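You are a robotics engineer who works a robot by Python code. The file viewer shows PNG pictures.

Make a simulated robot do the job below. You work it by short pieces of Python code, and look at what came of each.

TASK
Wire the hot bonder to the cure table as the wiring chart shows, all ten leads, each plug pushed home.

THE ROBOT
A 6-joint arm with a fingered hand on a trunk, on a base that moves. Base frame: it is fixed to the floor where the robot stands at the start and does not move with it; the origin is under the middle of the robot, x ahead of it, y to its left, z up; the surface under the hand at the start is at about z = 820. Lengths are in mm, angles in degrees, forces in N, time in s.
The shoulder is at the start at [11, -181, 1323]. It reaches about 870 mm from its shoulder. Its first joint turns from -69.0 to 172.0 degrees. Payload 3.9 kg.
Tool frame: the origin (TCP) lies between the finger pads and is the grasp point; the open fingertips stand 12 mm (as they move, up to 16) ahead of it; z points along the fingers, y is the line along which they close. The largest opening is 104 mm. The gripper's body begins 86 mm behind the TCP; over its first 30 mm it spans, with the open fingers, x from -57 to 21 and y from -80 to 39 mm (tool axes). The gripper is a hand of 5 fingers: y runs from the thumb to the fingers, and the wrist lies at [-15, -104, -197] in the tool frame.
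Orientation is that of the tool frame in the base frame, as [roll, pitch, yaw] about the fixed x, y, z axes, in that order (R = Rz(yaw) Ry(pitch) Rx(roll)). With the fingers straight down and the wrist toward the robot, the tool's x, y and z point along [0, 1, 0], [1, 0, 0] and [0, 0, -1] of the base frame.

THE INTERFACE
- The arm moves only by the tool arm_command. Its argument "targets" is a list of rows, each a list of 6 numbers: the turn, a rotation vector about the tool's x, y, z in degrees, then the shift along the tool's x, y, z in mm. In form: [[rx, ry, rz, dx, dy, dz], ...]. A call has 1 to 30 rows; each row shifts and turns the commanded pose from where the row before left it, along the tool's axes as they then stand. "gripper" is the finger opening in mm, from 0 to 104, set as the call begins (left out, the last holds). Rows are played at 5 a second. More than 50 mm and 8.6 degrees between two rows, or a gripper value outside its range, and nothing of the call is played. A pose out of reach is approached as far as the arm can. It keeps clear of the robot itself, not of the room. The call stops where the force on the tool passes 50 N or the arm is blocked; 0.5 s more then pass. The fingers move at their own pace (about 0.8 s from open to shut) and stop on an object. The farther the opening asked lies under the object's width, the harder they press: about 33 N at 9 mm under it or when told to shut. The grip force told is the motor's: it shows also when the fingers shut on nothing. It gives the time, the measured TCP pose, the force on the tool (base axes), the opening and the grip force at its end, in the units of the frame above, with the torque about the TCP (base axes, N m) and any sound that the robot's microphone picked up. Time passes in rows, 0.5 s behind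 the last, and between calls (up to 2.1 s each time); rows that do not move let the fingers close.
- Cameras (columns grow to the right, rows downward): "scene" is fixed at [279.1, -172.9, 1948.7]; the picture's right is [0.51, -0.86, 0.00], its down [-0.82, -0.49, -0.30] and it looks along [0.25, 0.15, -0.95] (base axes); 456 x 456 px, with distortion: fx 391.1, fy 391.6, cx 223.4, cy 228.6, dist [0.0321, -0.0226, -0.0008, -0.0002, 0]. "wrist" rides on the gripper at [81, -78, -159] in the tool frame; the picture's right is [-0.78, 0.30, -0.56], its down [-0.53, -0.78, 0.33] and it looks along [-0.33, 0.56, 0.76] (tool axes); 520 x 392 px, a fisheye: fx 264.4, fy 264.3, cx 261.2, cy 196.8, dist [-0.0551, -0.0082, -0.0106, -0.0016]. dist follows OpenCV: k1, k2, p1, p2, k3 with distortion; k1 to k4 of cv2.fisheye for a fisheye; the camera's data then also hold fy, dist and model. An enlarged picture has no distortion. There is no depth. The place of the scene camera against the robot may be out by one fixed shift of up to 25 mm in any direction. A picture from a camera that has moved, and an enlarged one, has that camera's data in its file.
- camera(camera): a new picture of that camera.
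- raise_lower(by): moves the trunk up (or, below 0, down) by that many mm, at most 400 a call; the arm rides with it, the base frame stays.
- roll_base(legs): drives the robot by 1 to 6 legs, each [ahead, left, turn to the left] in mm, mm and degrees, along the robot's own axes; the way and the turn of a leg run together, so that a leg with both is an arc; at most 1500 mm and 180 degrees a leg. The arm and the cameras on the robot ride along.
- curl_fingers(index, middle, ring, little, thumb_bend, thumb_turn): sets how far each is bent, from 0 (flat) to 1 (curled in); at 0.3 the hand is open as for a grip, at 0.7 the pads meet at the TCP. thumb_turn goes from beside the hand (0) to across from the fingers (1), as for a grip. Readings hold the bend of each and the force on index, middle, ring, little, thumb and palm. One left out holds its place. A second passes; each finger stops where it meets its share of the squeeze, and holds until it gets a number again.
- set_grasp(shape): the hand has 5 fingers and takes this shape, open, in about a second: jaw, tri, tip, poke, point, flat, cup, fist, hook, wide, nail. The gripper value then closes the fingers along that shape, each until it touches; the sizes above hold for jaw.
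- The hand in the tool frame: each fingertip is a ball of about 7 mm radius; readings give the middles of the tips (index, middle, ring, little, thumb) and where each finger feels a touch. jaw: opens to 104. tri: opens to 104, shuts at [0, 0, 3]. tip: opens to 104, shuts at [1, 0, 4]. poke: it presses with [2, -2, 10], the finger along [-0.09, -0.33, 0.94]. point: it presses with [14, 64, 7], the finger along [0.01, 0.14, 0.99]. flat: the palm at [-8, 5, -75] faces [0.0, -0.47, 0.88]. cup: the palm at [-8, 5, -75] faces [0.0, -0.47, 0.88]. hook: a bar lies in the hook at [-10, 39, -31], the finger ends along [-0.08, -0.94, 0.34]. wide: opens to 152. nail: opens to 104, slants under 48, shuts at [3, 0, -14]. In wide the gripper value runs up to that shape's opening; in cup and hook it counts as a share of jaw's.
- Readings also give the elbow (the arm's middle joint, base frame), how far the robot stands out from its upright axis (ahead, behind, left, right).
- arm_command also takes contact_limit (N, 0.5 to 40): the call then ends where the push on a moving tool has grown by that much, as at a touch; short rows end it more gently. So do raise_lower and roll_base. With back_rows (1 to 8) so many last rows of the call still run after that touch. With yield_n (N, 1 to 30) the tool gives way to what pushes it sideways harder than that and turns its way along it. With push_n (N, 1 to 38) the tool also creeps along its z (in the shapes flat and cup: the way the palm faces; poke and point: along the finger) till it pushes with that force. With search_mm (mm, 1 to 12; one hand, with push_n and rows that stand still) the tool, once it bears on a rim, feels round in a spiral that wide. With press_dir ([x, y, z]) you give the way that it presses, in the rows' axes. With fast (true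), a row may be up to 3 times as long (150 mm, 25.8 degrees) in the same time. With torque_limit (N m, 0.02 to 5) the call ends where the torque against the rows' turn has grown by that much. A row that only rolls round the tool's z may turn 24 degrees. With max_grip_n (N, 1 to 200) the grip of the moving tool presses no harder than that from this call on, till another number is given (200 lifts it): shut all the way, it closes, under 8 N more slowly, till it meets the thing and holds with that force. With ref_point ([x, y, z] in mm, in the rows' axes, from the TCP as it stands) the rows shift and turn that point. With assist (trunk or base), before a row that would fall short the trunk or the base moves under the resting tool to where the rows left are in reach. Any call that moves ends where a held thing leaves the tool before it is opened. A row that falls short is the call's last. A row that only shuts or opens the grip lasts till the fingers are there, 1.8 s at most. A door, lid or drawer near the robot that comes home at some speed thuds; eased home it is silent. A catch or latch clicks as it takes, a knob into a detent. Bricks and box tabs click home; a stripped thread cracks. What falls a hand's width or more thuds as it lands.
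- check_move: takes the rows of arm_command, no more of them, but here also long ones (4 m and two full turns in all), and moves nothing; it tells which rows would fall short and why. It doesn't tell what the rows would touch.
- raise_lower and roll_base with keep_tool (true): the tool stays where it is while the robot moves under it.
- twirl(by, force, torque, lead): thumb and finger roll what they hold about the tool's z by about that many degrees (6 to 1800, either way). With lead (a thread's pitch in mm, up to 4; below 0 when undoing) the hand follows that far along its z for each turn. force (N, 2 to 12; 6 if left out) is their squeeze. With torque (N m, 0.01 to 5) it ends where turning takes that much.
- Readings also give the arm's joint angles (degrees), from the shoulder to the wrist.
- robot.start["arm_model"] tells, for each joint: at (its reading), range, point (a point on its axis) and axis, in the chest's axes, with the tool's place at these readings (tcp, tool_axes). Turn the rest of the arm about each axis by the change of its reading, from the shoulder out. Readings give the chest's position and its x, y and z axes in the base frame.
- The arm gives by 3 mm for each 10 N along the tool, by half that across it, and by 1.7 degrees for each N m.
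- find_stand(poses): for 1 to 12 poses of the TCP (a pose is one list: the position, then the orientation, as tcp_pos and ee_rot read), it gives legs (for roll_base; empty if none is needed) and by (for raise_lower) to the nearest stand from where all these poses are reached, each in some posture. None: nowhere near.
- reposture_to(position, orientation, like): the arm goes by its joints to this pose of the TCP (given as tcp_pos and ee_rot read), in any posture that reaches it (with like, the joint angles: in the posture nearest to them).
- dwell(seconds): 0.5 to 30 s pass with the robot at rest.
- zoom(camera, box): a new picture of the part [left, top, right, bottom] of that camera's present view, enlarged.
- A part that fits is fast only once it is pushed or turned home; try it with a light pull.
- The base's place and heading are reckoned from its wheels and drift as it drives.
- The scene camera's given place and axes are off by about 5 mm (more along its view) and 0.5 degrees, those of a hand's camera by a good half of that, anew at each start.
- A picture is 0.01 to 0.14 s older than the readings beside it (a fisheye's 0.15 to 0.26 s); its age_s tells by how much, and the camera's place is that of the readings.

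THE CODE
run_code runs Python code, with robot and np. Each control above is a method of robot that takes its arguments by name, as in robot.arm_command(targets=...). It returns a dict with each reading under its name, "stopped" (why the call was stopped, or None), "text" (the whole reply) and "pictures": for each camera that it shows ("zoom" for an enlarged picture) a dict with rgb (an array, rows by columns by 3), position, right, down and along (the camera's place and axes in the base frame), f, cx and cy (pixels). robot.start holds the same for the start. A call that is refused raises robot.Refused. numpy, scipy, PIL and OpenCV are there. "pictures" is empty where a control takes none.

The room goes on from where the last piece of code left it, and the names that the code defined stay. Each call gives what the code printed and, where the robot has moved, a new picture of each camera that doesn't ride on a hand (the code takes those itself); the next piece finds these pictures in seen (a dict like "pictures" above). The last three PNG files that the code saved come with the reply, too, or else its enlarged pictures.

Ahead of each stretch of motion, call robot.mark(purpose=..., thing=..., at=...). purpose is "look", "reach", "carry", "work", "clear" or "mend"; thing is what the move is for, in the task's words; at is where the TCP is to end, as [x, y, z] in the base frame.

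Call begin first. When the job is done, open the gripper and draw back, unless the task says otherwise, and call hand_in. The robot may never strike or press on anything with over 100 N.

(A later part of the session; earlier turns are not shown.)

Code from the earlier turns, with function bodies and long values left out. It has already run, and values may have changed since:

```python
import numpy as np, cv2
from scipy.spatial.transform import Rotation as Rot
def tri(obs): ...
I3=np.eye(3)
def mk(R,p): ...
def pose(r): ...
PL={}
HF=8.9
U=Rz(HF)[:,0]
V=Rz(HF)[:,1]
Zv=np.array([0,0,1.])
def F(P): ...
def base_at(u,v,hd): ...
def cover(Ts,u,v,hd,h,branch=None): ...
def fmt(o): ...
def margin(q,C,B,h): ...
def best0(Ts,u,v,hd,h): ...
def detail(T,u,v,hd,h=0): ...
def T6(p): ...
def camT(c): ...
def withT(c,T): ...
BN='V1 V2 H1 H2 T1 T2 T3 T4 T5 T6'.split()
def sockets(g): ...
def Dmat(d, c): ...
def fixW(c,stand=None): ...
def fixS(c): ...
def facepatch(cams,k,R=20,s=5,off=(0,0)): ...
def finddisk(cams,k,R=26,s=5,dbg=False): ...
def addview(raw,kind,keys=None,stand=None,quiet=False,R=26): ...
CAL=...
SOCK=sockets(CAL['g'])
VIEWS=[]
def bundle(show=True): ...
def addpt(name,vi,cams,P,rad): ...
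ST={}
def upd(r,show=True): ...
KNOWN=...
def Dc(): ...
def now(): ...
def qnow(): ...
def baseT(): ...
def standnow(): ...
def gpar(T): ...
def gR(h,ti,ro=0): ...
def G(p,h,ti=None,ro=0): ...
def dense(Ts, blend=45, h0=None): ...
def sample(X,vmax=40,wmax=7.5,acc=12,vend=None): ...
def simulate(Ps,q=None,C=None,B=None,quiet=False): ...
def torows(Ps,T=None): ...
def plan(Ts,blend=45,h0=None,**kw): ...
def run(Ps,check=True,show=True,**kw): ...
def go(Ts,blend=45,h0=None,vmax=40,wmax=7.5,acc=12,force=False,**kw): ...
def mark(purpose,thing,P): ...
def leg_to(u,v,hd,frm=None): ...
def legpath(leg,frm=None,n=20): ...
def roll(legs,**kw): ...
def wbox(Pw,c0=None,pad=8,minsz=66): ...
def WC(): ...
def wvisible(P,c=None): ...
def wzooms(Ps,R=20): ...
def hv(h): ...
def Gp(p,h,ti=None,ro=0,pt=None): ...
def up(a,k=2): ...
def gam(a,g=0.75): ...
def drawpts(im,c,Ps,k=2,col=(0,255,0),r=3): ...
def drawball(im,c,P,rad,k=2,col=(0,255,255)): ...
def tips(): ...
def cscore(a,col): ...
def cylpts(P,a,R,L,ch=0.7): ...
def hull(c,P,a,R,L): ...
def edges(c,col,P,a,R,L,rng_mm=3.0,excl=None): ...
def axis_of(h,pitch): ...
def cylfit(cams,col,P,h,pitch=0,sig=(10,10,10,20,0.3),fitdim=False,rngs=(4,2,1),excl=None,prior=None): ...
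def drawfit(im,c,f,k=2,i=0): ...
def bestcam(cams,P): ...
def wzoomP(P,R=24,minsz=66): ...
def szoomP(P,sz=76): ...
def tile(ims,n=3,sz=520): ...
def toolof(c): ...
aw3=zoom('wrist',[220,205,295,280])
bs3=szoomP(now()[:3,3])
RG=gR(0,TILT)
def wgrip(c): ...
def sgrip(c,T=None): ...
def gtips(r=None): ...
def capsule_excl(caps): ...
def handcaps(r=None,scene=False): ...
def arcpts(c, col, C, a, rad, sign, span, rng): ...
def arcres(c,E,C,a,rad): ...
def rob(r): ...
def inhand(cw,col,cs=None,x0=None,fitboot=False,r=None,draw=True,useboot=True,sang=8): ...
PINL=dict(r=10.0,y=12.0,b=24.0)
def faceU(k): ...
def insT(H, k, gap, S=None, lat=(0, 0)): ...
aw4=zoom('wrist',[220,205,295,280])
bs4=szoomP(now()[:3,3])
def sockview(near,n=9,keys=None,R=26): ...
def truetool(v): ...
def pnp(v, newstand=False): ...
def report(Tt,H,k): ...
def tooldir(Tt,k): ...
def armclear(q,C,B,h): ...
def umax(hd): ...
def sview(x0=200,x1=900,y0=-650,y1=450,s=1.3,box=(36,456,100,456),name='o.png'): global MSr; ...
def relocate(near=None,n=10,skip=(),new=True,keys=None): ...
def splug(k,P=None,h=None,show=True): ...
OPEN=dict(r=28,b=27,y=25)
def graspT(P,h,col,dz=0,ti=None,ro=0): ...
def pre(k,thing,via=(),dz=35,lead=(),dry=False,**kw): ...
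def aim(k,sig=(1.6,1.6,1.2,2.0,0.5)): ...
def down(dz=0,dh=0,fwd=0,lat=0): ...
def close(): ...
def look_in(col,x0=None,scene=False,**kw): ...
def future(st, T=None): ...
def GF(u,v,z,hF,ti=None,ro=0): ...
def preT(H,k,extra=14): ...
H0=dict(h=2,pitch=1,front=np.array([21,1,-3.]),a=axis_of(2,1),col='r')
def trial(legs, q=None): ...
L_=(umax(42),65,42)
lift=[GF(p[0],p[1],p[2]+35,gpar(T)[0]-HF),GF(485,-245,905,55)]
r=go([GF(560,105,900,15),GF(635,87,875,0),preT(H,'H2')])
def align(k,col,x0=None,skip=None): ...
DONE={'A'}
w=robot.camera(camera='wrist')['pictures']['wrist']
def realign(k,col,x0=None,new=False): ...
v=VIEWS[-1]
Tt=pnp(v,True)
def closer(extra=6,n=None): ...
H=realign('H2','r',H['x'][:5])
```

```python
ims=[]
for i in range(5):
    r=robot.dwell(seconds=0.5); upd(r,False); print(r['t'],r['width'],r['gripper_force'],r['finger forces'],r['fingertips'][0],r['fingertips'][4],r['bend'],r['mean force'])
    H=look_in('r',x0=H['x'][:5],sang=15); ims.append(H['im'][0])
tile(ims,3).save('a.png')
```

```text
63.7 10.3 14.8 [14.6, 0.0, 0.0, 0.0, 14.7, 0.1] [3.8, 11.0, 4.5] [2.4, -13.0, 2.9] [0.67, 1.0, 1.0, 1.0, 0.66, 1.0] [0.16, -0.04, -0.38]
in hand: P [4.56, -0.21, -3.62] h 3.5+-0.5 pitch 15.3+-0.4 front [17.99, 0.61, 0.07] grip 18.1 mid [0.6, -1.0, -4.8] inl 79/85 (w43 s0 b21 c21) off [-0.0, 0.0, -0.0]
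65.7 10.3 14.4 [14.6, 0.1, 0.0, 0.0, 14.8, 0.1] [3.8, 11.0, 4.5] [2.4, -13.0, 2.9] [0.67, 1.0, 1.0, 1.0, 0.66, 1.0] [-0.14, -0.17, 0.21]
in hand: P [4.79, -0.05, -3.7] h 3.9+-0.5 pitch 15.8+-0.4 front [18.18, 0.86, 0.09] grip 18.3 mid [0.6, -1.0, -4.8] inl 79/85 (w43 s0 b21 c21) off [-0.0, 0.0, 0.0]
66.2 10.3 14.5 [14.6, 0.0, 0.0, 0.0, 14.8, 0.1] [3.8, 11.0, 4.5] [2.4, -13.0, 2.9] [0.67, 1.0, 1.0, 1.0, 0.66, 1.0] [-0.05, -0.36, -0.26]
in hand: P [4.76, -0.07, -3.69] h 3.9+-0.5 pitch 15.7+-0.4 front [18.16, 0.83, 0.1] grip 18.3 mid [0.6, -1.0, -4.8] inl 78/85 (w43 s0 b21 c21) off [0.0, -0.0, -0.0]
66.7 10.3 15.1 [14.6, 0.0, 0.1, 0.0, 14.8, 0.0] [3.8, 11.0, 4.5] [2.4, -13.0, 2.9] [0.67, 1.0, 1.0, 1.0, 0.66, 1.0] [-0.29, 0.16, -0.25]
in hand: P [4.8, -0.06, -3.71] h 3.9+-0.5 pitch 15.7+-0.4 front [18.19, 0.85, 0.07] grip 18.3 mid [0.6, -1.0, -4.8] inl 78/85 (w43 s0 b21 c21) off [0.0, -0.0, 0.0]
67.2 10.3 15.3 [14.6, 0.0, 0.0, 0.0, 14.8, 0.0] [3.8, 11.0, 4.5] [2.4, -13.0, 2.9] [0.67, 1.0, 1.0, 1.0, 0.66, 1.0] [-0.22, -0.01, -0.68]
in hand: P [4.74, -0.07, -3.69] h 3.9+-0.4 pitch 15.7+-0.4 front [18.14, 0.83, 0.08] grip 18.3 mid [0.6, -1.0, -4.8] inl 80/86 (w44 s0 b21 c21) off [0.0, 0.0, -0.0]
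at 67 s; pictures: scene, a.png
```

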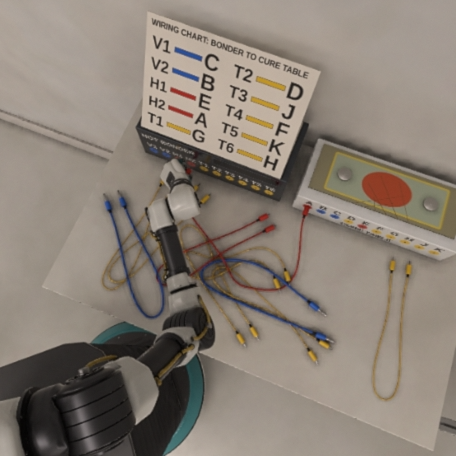

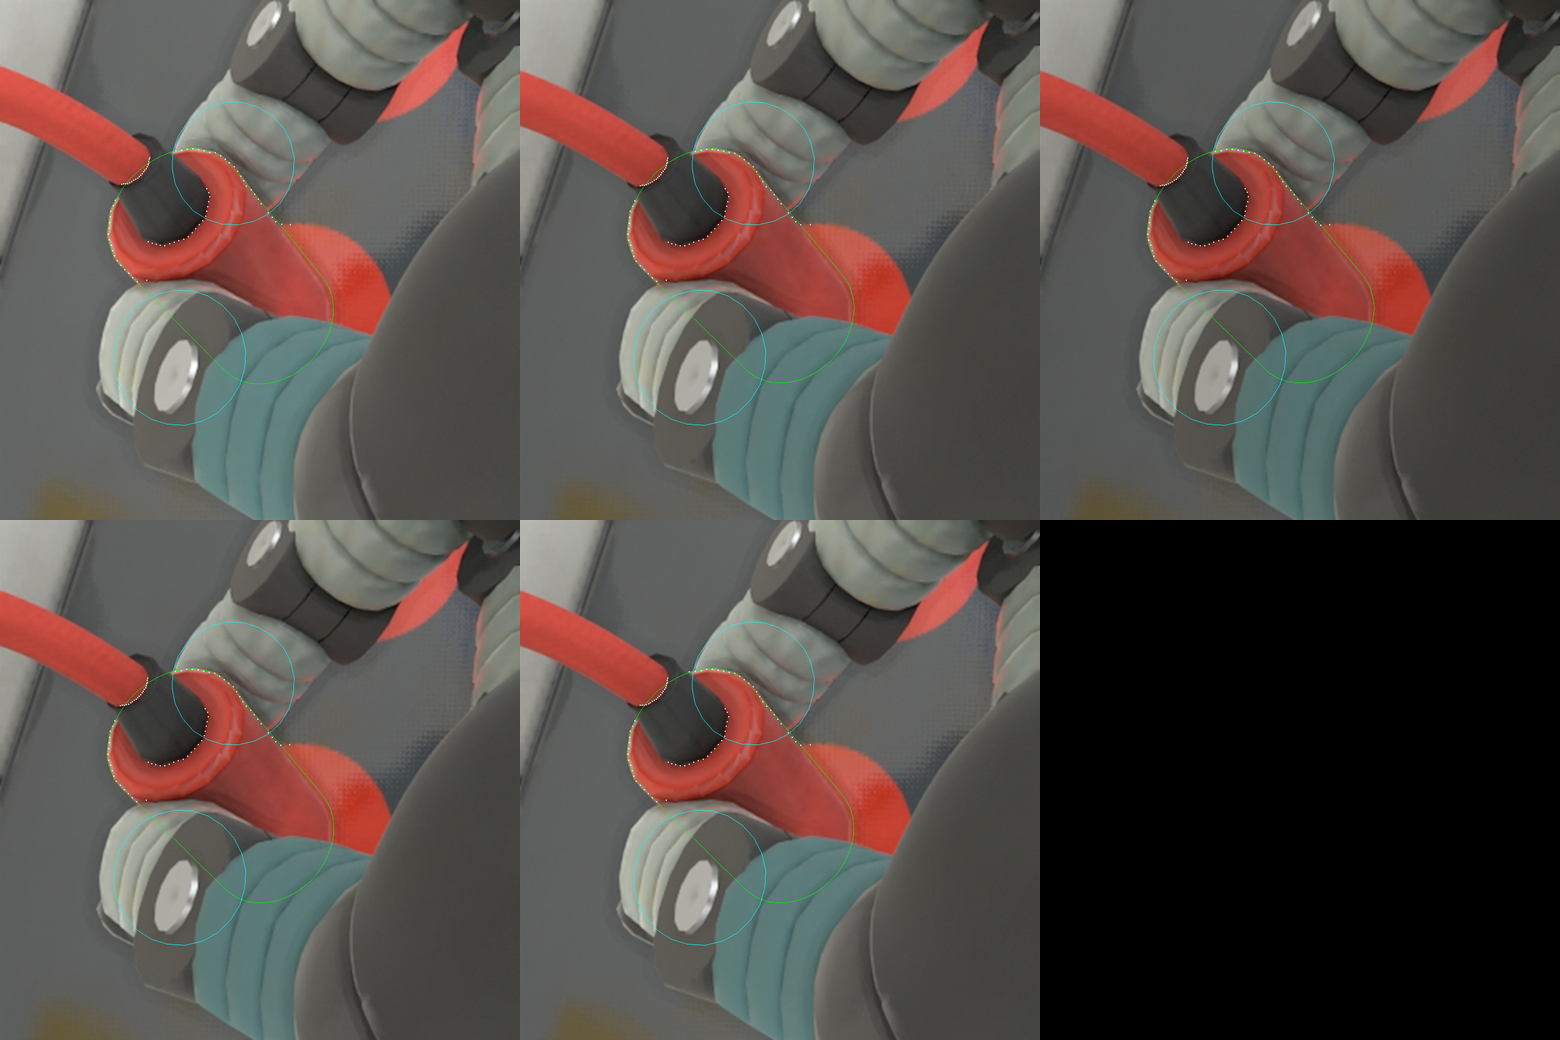

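```python
s3=sgrip(bs3,CAL['D'][1]@toolof(aw3)); s4=sgrip(bs4,CAL['D'][1]@toolof(aw4))
p4=np.array([1192-780,305])*456/780
for nm,u3,u4 in (('little PIP',np.array([499,413])/2,p4),('little MCP',np.array([590,492])/2,np.array([1130-780,345])*456/780)):
    P_,e=tri([(s3,u3),(s4,u4)]); print(nm,'grip',P_,'tool',RG.T@P_,e)
b=szoomP(now()[:3,3]); s5=sgrip(b); im=up(gam(b['rgb']))
P_,e=tri([(s3,np.array([499,413])/2),(s4,p4)]); drawball(im,s5,P_,8); im.save('a.png')
```

```text
little PIP grip [ 1.4  8.8 66.3] tool [-49.4   8.8 -44.2] [0.16496009398903633, 0.1649600939890267]
little MCP grip [-24.   20.7  87.4] tool [-47.5  20.7 -77.2] [0.40919857966144324, 0.40919857966143136]
at 67 s; pictures: a.png
```

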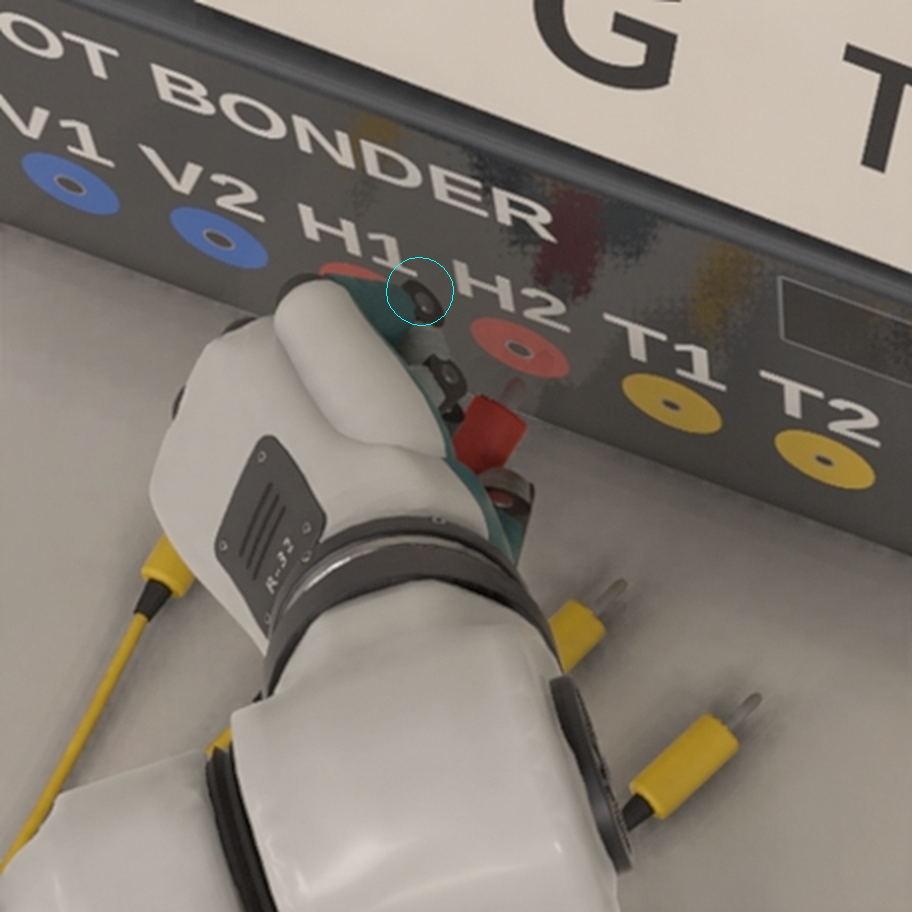

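```python
ins=r'''
def handR(H,k,tmin=None):
    # hand orientation that lines the plug up, as far as the knuckle allows
    T=insT(H,k,0); g=gpar(T); tm=(41.5 if k in BN else 39.5) if tmin is None else tmin
    return gR(g[0],np.clip(g[1],tm,56),0)
def tipT(H,k,depth,R,lat=(0,0)):
    u=faceU(k); Rg=R@RG.T; tip=H['front']+H['a']*PINL[H['col']]
    return mk(R,SOCK[k]+depth*u+np.cross(Zv,u)*lat[0]+Zv*lat[1]-Rg@tip)
def axisT(H,k,gap,R,lat=(0,0)):
    # the pinch on the socket's axis, as if the plug had swivelled into line
    u=faceU(k); Rg=R@RG.T; piv=H['front']-H['a']*H['grip']
    return mk(R,SOCK[k]-(gap+H['grip'])*u+np.cross(Zv,u)*lat[0]+Zv*lat[1]-Rg@piv)
def closer(extra=5):
    k,H,Tt,r0=ST['al']; Tg=tipT(H,k,-extra,handR(H,k)); Ps=sample(dense([Tt,Tg]),vmax=20,wmax=5,acc=7); simulate(Ps)
    return upd(robot.arm_command(targets=torows(Ps,Tt)))
def realign(k,col,x0=None,new=False,scene=False):
    skip=[k]+list(DONE)
    Ws,ks=sockview(SOCK[k],n=12); v=addview(Ws,'W',keys=[x for x in ks if x not in skip],quiet=True); Tt=pnp(v,new)
    H=look_in(col,x0=x0,sang=15,scene=scene); report(Tt,H,k); ST['al']=(k,H,Tt,ST['r']); return H
def feed(limit=6,turn=True,lat=(0,0)):
    k,H,Tt,r0=ST['al']; R=handR(H,k) if turn else Tt[:3,:3]; pl=PINL[H['col']]; u=faceU(k)
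    d0=((Tt@mk(RG.T,np.zeros(3))@np.r_[H['front']+H['a']*pl,1])[:3]-SOCK[k])@u
    Ps=[tipT(H,k,d,R,lat) for d in np.linspace(d0,-3,max(2,int(np.ceil((-3-d0)/4))+1))[1:]] if d0<-3.5 else []
    Ps+=[tipT(H,k,d,R,lat) for d in (-0.5,2.0)]
    A=Ps[-1]; B=axisT(H,k,pl-4,R,lat); n=max(1,int(np.ceil(np.linalg.norm(B[:3,3]-A[:3,3])/3)))
    Ps+=[mk(R,A[:3,3]+(B[:3,3]-A[:3,3])*(i+1)/n) for i in range(n)]
    Ps+=[axisT(H,k,g_,R,lat) for g_ in np.linspace(pl-4,-1,int(np.ceil((pl-3)/4))+1)[1:]]
    rows=torows(Ps,Tt)
    if np.linalg.norm(rows[0][:3])>4:
        Ps=[mk(Rot.from_rotvec(Rot.from_matrix(R@Tt[:3,:3].T).as_rotvec()/2).as_matrix()@Tt[:3,:3],(Tt[:3,3]+Ps[0][:3,3])/2)]+Ps; rows=torows(Ps,Tt)
    r=upd(robot.arm_command(targets=rows,contact_limit=limit)); return gapnow()
def Tnow_al():
    k,H,Tt,r0=ST['al']; return Tt@np.linalg.inv(pose(r0))@pose(ST['r'])
def gapnow():
    k,H,Tt,r0=ST['al']; T=Tnow_al(); u=faceU(k); piv=(T@mk(RG.T,np.zeros(3))@np.r_[H['front']-H['a']*H['grip'],1])[:3]-SOCK[k]
    g=-(piv@u+H['grip']); print('gap by the hand %.1f  pinch off axis %.1f %.1f'%(g,piv@np.cross(Zv,u),piv[2])); return g
def press(n=15,rows=8,**kw):
    k=ST['al'][0]; r=upd(robot.arm_command(targets=[[0]*6]*rows,push_n=n,press_dir=tooldir(Tnow_al(),k),**kw)); gapnow(); return r
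def tug(n=3,rows=7):
    k=ST['al'][0]; r=upd(robot.arm_command(targets=[[0]*6]*rows,push_n=n,press_dir=[-x for x in tooldir(Tnow_al(),k)])); gapnow(); return r
'''
open('ins.py','w').write(ins); exec(ins)
KNOWN|={'touch',"joints allow a turn about the tool's z of",'stops so far'}
def upd(r,show=True):
    if 'tcp_pos' in r: ST['r']=r
    if show:
        T=now(); ex=[(k,(np.round(F(r[k]),1).tolist() if k=='mean force' else r[k])) for k in r if k not in KNOWN and not k.startswith('stopped in')]
        print(f"t={r.get('t')} stop={str(r.get('stopped'))[:75]} tcpF={np.round(F(T[:3,3]),1).tolist()} g={np.round(gpar(T)-[HF,0,0]).astype(int).tolist()} f={np.round(F(r['wrist_force']),1).tolist()} w={r['width']} gf={r['gripper_force']} ff={[r['finger forces'][i] for i in (0,4)]}{' OTHER '+str(r['finger forces']) if max(r['finger forces'][i] for i in (1,2,3,5))>0.35 else ''}",ex if ex else '')
    return r
H=realign('H2','r',H['x'][:5],scene=True)
mark('work','second plug of the right red lead, into socket H2',insT(H,'H2',0)[:3,3])
closer(5); H=realign('H2','r',H['x'][:5],scene=True); tile(H['im'],2,780).save('a.png')
```

```text
pnp e [-0.5, -0.38, 0.23, 0.01, 0.0, 0.08] drift change [-0.02, 0.03, 0.0] worst 0.3 n 4
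in hand: P [4.65, -0.13, -3.67] h 3.9+-0.4 pitch 15.7+-0.4 front [18.05, 0.78, 0.09] grip 18.2 mid [0.6, -1.0, -4.8] inl 110/117 (w44 s31 b21 c21) off [-0.5, -1.5, -0.8]
H2 shoulder [-19.25, -3.36, 4.42] tip [-9.54, -4.96, 6.2] yaw -9.4 pitch 10.3
sim n=5 err 0.0 dq 6 col 99 tb 128 bx 51 |q5| 39 jm [75, 50, 60, 124, 74, 104] end [9, 31, 81, 40, -39, -68]
t=68.5 stop=None tcpF=[691.1, 89.6, 864.0] g=[-3, 41, 0] f=[-0.3, -0.1, 0.4] w=10.3 gf=14.8 ff=[14.7, 14.7] 
pnp e [-0.14, -0.12, -0.25, 0.0, 0.02, 0.04] drift change [-0.03, -0.01, -0.0] worst 0.2 n 3
in hand: P [4.7, -0.35, -3.68] h 2.5+-0.3 pitch 15.9+-0.4 front [18.1, 0.24, 0.15] grip 18.2 mid [0.6, -1.0, -4.8] inl 115/120 (w53 s25 b21 c21) off [0.4, -1.7, -0.3]
H2 shoulder [-15.06, -0.29, -2.76] tip [-5.22, -0.5, -0.98] yaw -1.2 pitch 10.2
at 69 s; pictures: scene, a.png
```

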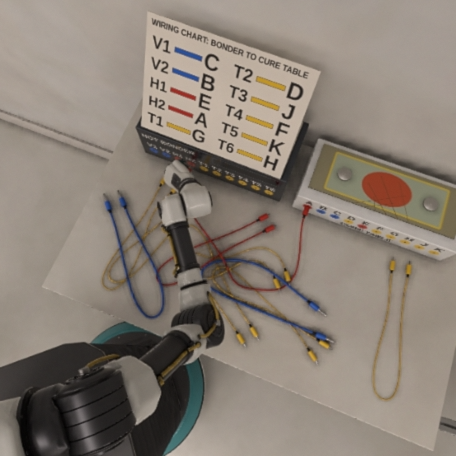

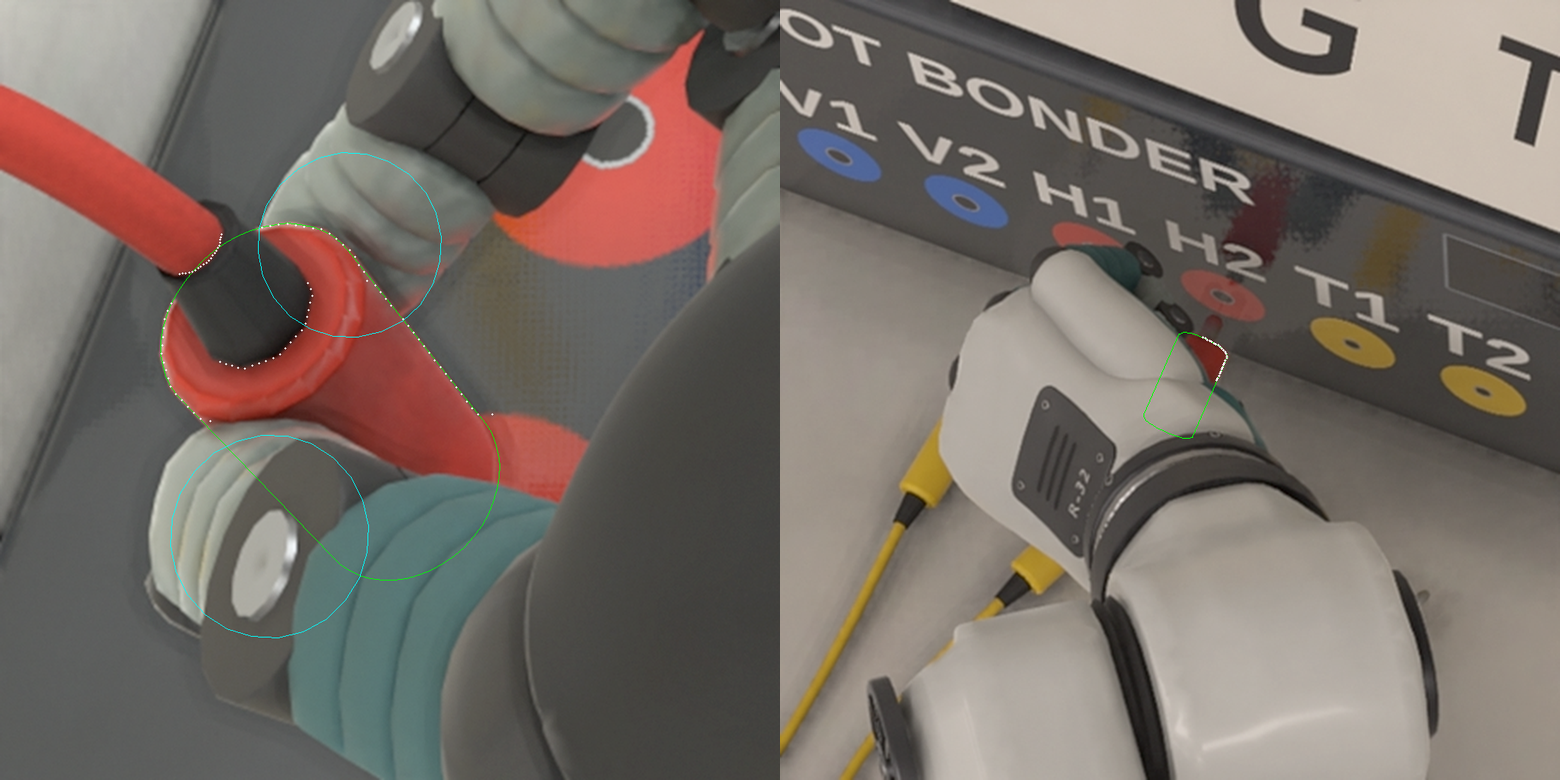

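```python
feed(turn=False)
H2=look_in('r',x0=H['x'][:5],sang=15); report(Tnow_al(),H2,'H2'); tile([H2['im'][0],up(gam(szoomP(SOCK['H2'])['rgb']))],2,780).save('a.png')
```

```text
t=70.7 stop=stopped in row 7: the force on the tool changed by as much as was asked; th tcpF=[701.0, 91.5, 868.5] g=[-3, 41, 0] f=[-0.0, 3.1, -1.7] w=8.6 gf=33.1 ff=[30.6, 27.9] 
gap by the hand 4.8  pinch off axis 2.0 -1.5
in hand: P [4.95, 0.35, -3.2] h -0.4+-0.4 pitch 8.5+-0.4 front [18.74, 0.25, -1.13] grip 17.8 mid [1.1, -0.2, -3.4] inl 84/89 (w47 s0 b21 c21) off [-0.0, -0.0, 0.0]
H2 shoulder [-4.58, 1.64, 0.33] tip [5.39, 0.94, 0.8] yaw -4.0 pitch 2.6
at 71 s; pictures: scene, a.png
```

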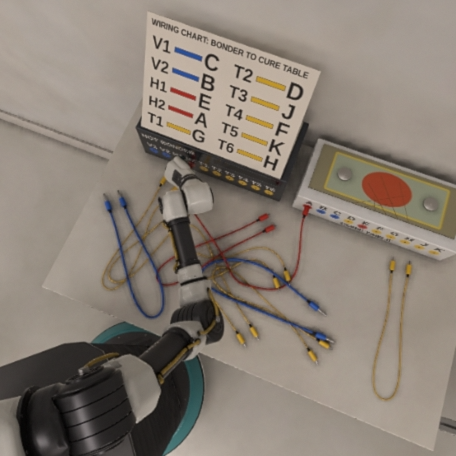

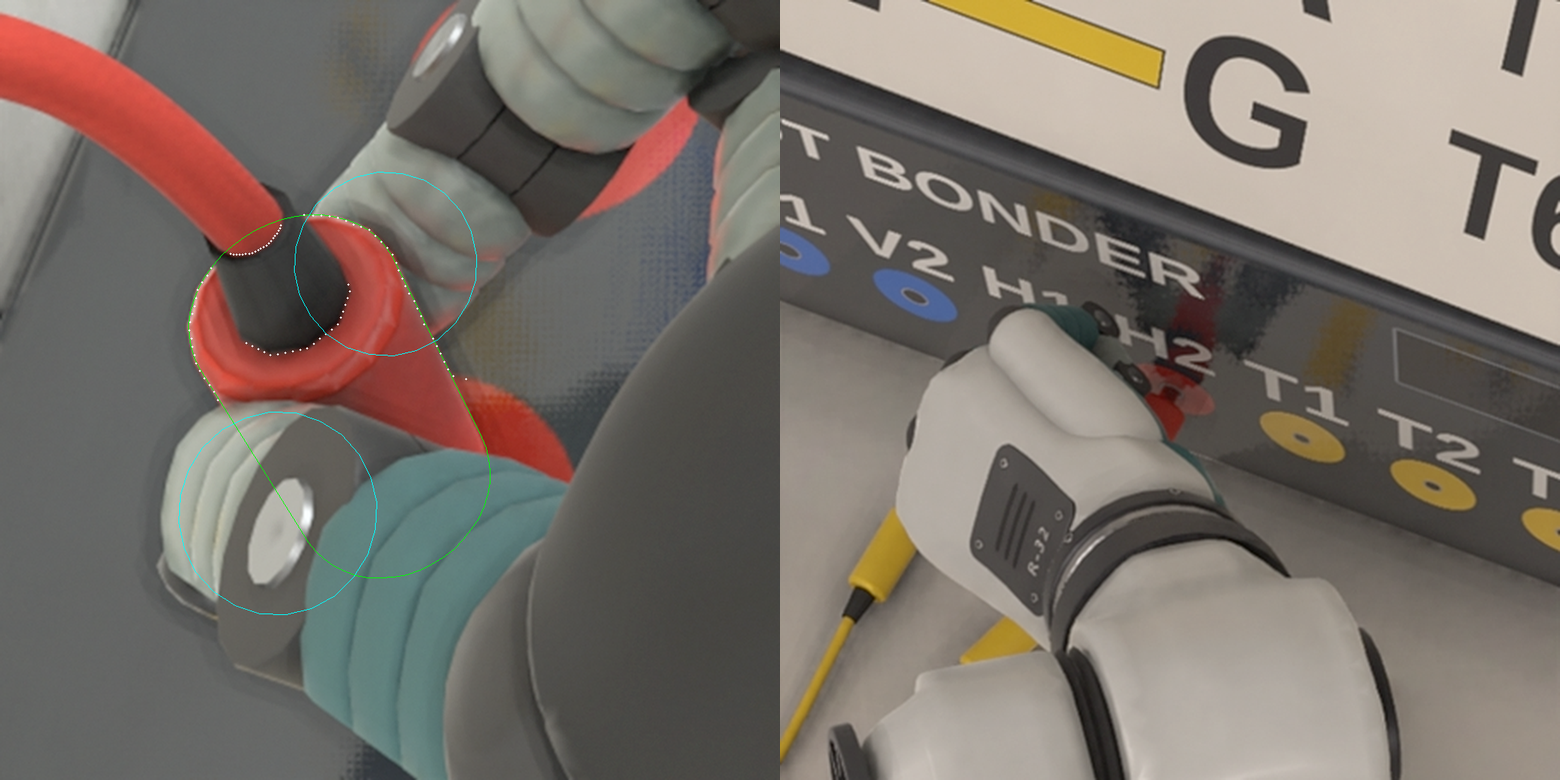

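```python
r=press(15,9)
if r.get('heard'): tug()
```

```text
t=72.8 stop=None tcpF=[703.1, 89.5, 868.2] g=[-3, 40, 0] f=[-14.9, 3.8, -0.2] w=9.1 gf=33.7 ff=[32.6, 30.1] [('mean force', [-11.7, 4.1, -1.4])]
gap by the hand 2.7  pinch off axis 0.0 -1.8
at 73 s; pictures: scene
```

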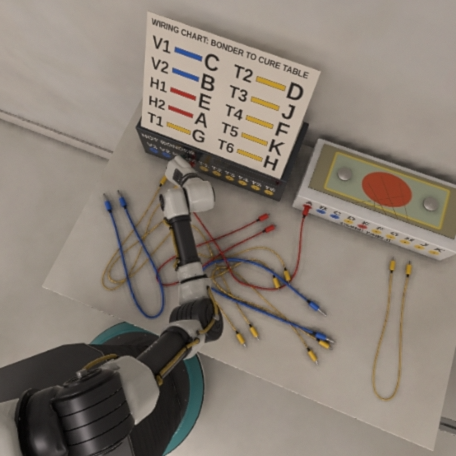

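```python
print(ST['r']['text'])
Ws,ks=sockview(SOCK['H2'],n=12); v=addview(Ws,'W',keys=[x for x in ks if x not in ('H2','A')]); Tt=pnp(v)
H2=look_in('r',x0=H2['x'][:5],sang=15); report(Tt,H2,'H2'); tile([H2['im'][0],up(gam(szoomP(SOCK['H2'])['rgb']))],2,780).save('a.png')
```

```text
t: 72.8
tcp_pos: [688.4, 181.9, 868.2]
ee_rot: [179.9, 40.4, -175.3]
wrist_force: [-15.3, 1.5, -0.2]
mean force: [-12.18, 2.22, -1.43]
moment: [0.01, 0.09, 0.1]
width: 9.1
gripper_force: 33.7
shape: tip
bend: [0.66, 1.0, 1.0, 1.0, 0.66, 1.0]
finger forces: [32.6, 0.0, 0.0, 0.0, 30.1, 0.1]
fingertips: [[0.4, 11.3, 4.5], [-8.2, -1.5, -59.2], [-25.3, -4.0, -65.6], [-36.9, -5.1, -71.5], [4.2, -9.8, 2.8]]
touch: [[1.2, 8.6, 4.2], -, -, -, [3.1, -5.7, 1.9]]
joint angles: [12.4, 31.6, 0.0, 78.7, 42.8, -40.9, -69.9]
elbow: [311.4, -89.2, 1054.3]
joints allow a turn about the tool's z of: [30.0, -130.0]
trunk travel left (down, up): [-425.0, 32.0]
robot x, y, heading: [-31.1, 60.7, 50.1]
stands out: [575.0, 310.0, 284.0, 505.0]
chest position: [-45.4, 37.4, 1322.1]
chest axes: [[0.6409, 0.7676, -0.0027], [-0.7676, 0.6409, 0.0013], [0.0028, 0.0013, 1.0]]
stops so far: 1
T1:(1.5,-0.7) r13.7 n90; V2:(2.5,-0.9) r13.7 n61; T2:(1.3,-0.6) r13.7 n90; V1:(3.0,-0.9) r13.7 n90; 
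pnp e [0.17, 1.24, 0.34, -0.09, 0.03, 0.05] drift change [0.13, -0.07, -0.02] worst 0.3 n 4
in hand: P [4.33, 0.96, -3.29] h -1.9+-0.4 pitch 10.2+-0.4 front [18.05, 0.51, -0.83] grip 17.3 mid [1.1, 0.8, -4.2] inl 83/86 (w44 s0 b21 c21) off [0.0, -0.0, 0.0]
H2 shoulder [-4.15, 0.93, -0.17] tip [5.78, 0.02, 0.46] yaw -5.2 pitch 3.6
at 73 s; pictures: a.png
```

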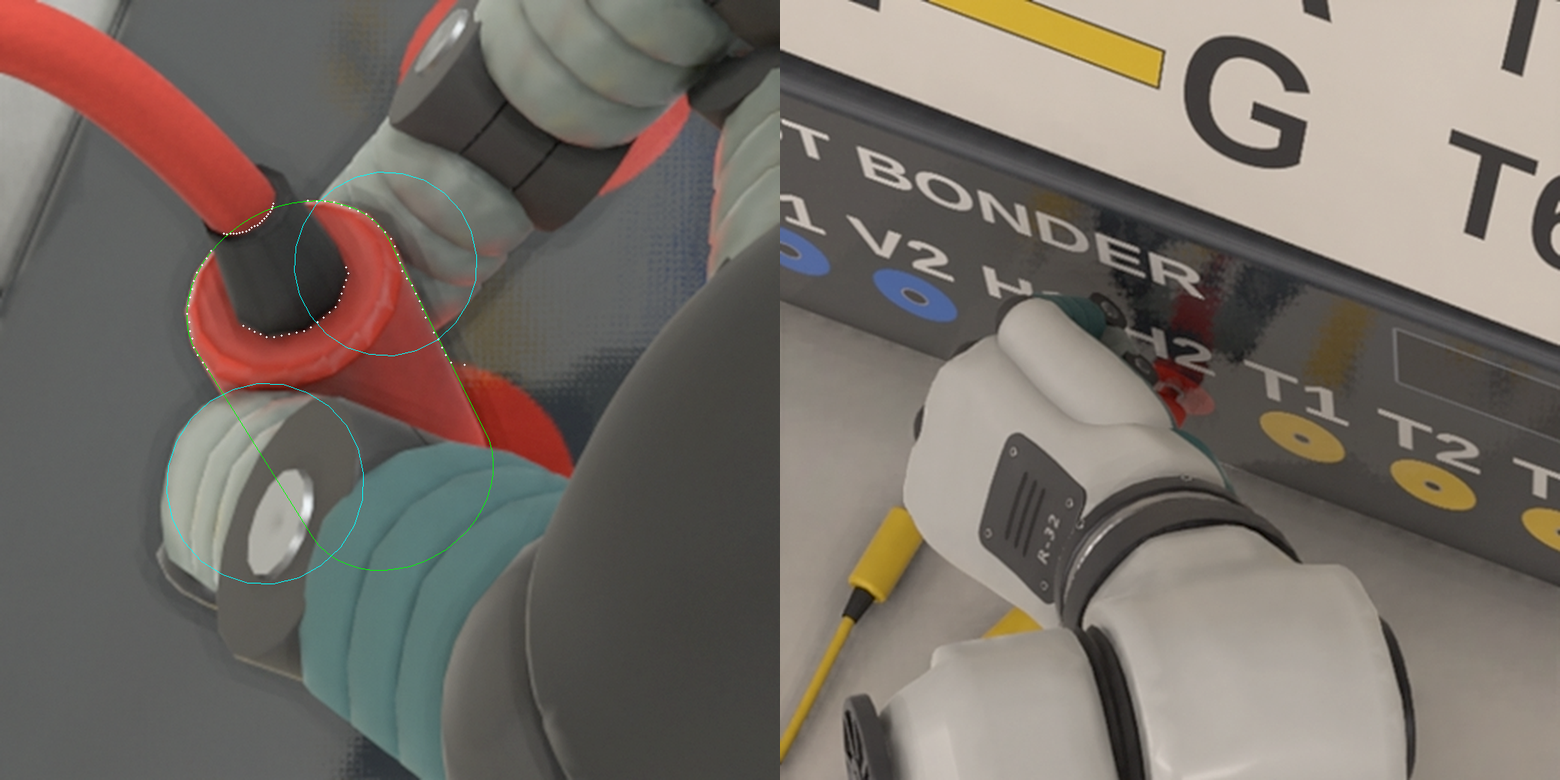

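```python
def straighten(Tt,H,k,dyaw,dpitch,n=15,still=5,steps=3):
    u=faceU(k); vv=np.cross(Zv,u); tip=(Tt@mk(RG.T,np.zeros(3))@np.r_[H['front']+H['a']*(PINL[H['col']]-3),1])[:3]
    Ps=[]
    for i in range(1,steps+1):
        Rw=Rot.from_rotvec(np.radians(Zv*dyaw-vv*dpitch)*i/steps).as_matrix(); Ps.append(mk(I3,tip)@mk(Rw,np.zeros(3))@mk(I3,-tip)@Tt)
    rows=torows(Ps,Tt)+[[0]*6]*still
    r=upd(robot.arm_command(targets=rows,push_n=n,press_dir=tooldir(Ps[-1],k))); print('moment',np.round(F(r['moment']),2).tolist()); gapnow(); return r
r=straighten(Tt,H2,'H2',5,-2.5)
H2=look_in('r',x0=H2['x'][:5],sang=15); report(Tnow_al(),H2,'H2'); H2['im'][0].save('a.png')
```

```text
t=74.7 stop=None tcpF=[707.3, 86.5, 869.9] g=[2, 38, 0] f=[-14.0, 2.2, -1.3] w=9.3 gf=32.8 ff=[31.7, 29.1] [('mean force', [-12.4, 2.0, -1.4]), ('heard', 'snap')]
moment [-0.01, 0.09, 0.07]
gap by the hand -1.2  pinch off axis -2.7 -0.1
in hand: P [4.26, 1.15, -2.74] h 0.8+-0.4 pitch 9.4+-0.4 front [18.02, 1.35, -0.47] grip 16.7 mid [1.5, 0.6, -2.7] inl 83/84 (w42 s0 b21 c21) off [-0.0, 0.0, -0.0]
H2 shoulder [0.8, -0.41, 1.42] tip [10.79, -0.04, 1.45] yaw 2.1 pitch 0.2
at 75 s; pictures: scene, a.png
```

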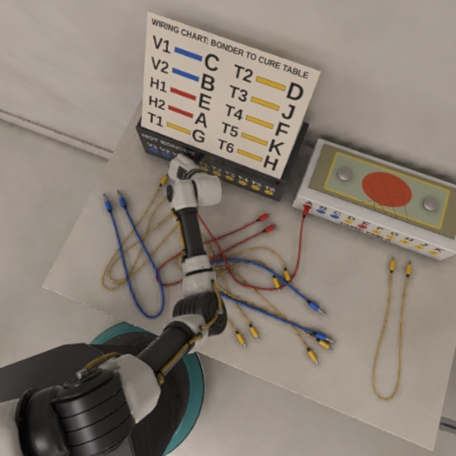

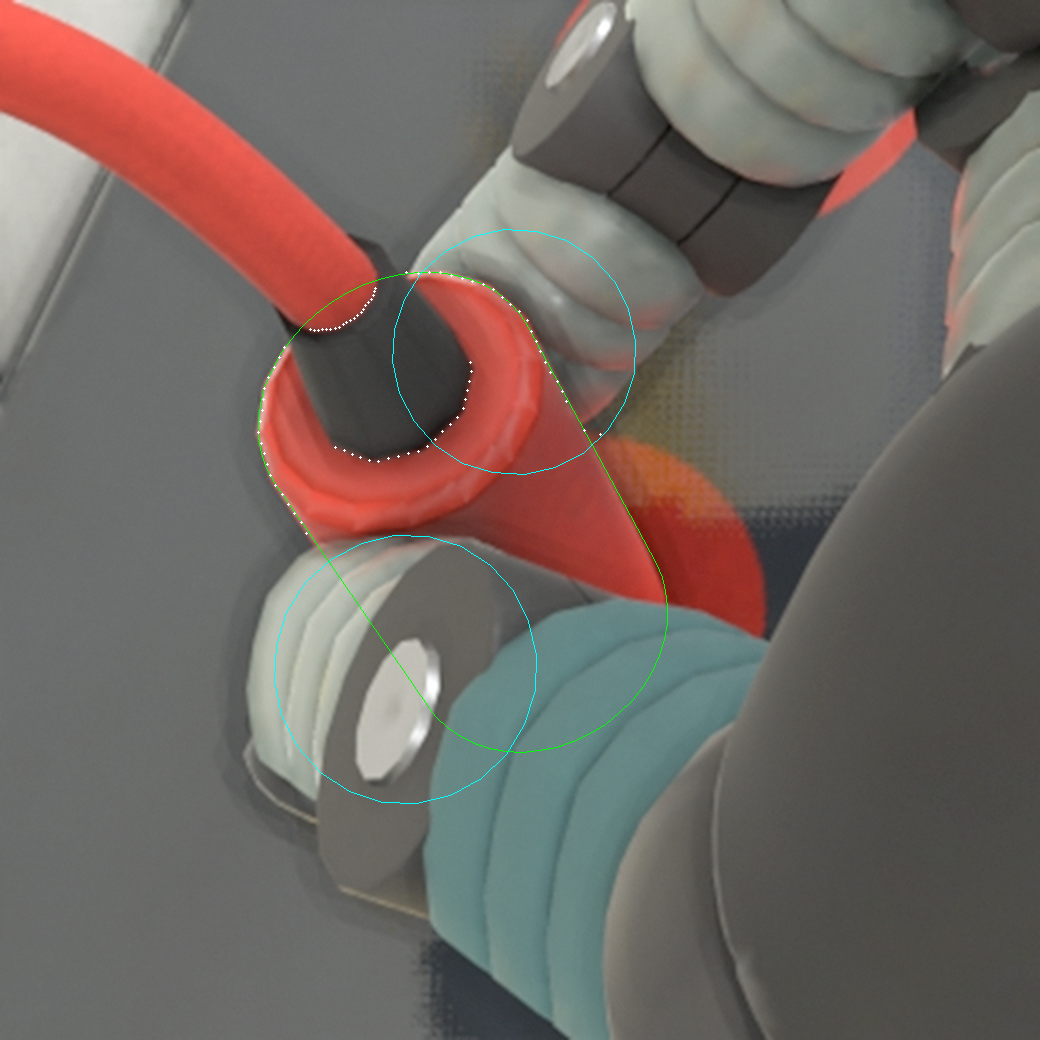

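```python
tug(); DONE.add('H2')
w=robot.camera(camera='wrist')['pictures']['wrist']; up(gam(w['rgb'])).save('w.png')
sview()
```

```text
t=76.4 stop=None tcpF=[705.3, 83.2, 867.7] g=[1, 39, -1] f=[3.5, -0.8, -4.1] w=9.1 gf=33.1 ff=[28.5, 28.2] [('mean force', [1.0, 1.0, -4.0])]
gap by the hand 0.8  pinch off axis -6.1 -2.3
at 76 s; pictures: scene, w.png, o.png
```

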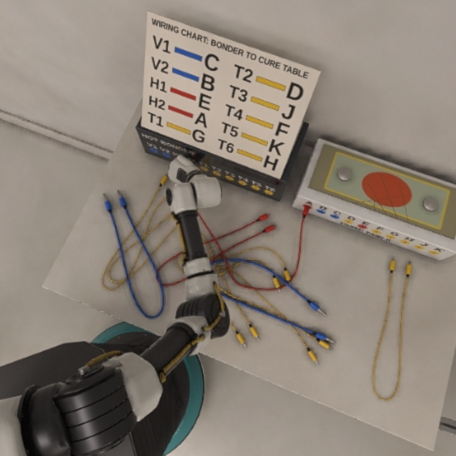

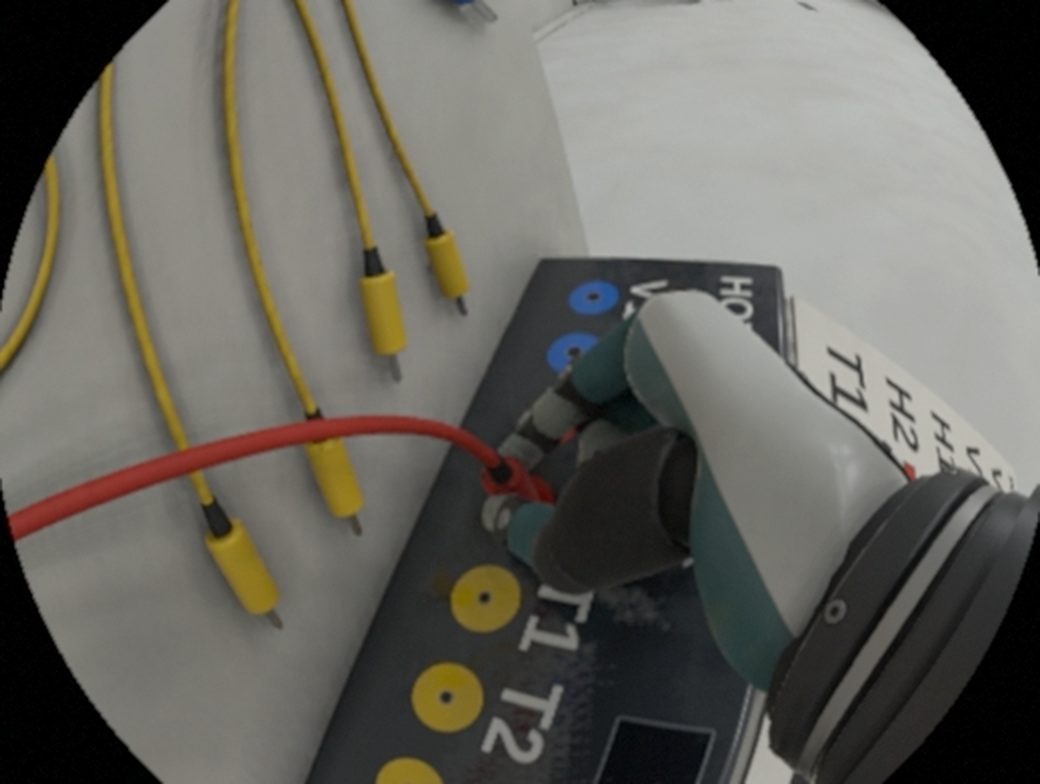

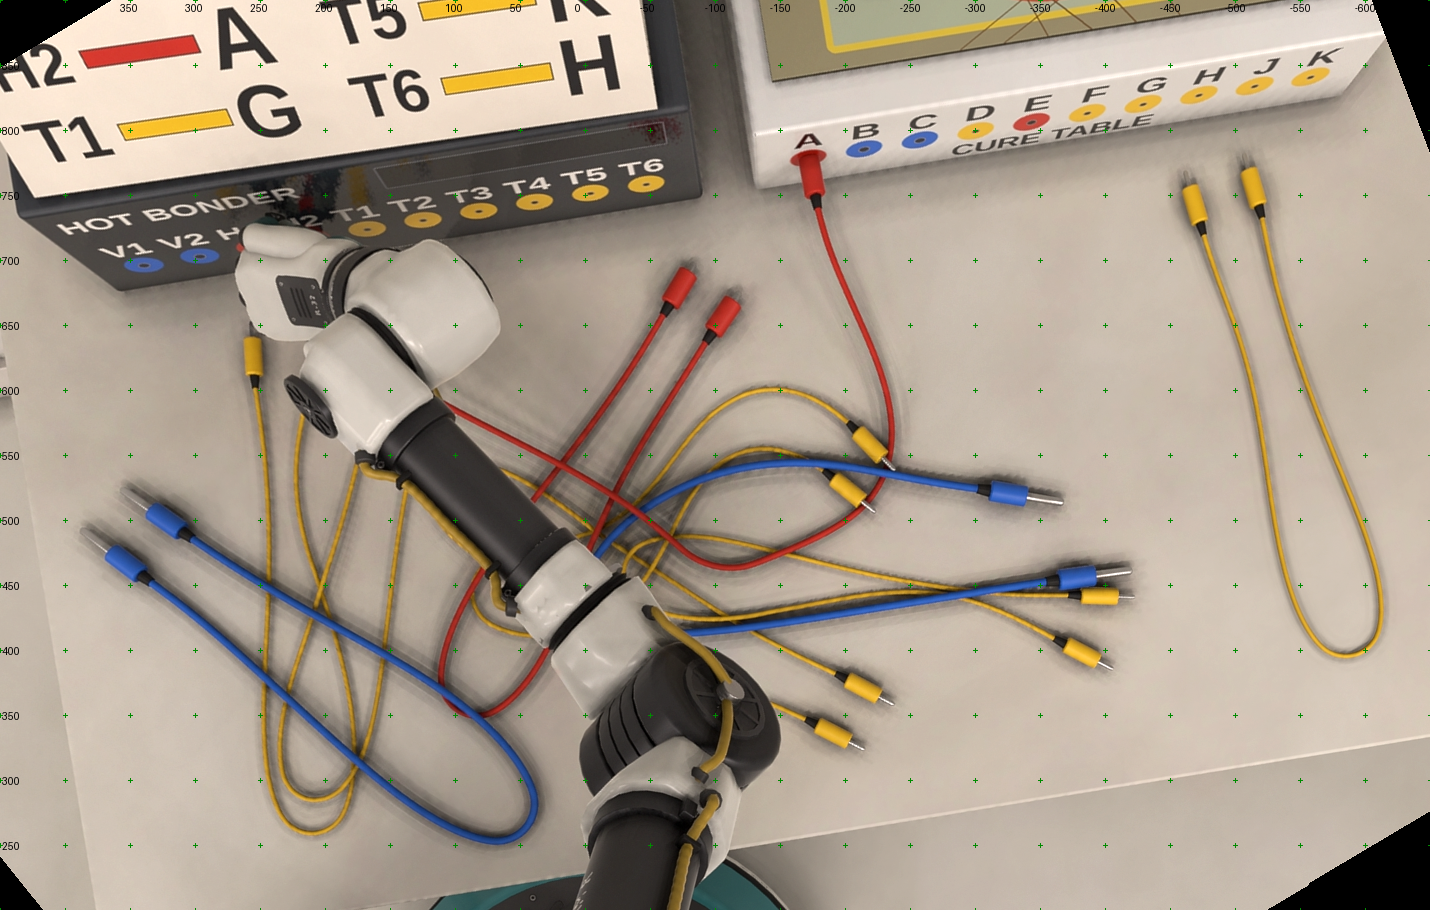

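```python
def letgo(thing,col,end=None,via=(),back=50,upz=60,dv=0):
    T=now(); Tr=mk(gR(gpar(T)[0],max(gpar(T)[1],44)),T[:3,3]-back*U+upz*Zv+dv*V) if end is None else end
    mark('clear',thing,Tr[:3,3])
    Ps=[T,T]+sample(dense([T,mk(T[:3,:3],T[:3,3]-12*U+22*Zv)]+list(via)+[Tr]),vmax=35,acc=8); info=simulate(Ps)
    assert info['err']<1 and info['tb']>10
    return run(Ps,gripper=OPEN[col]-1)
P,h=PL['y2b']
letgo('second plug of the right red lead','r',end=graspT(P-10*U,h,'y',dz=95))
w=robot.camera(camera='wrist')['pictures']['wrist']; up(gam(w['rgb'])).save('w.png')
c=wzoomP(SOCK['H2']-20*U,R=45); b=szoomP(SOCK['H2']-40*U); tile([up(gam(c['rgb'])),up(gam(b['rgb']))],2,780).save('a.png')
```

```text
sim n=11 err 0.0 dq 13 col 127 tb 137 bx 30 |q5| 40 jm [54, 57, 39, 112, 70, 95] end [-12, 38, 105, 1, -42, -16]
t=80.4 stop=None tcpF=[628.9, 15.0, 929.8] g=[-22, 47, 0] f=[-0.8, 0.7, -1.0] w=26.9 gf=0.0 ff=[0.1, 0.0]
at 80 s; pictures: scene, w.png, a.png
```

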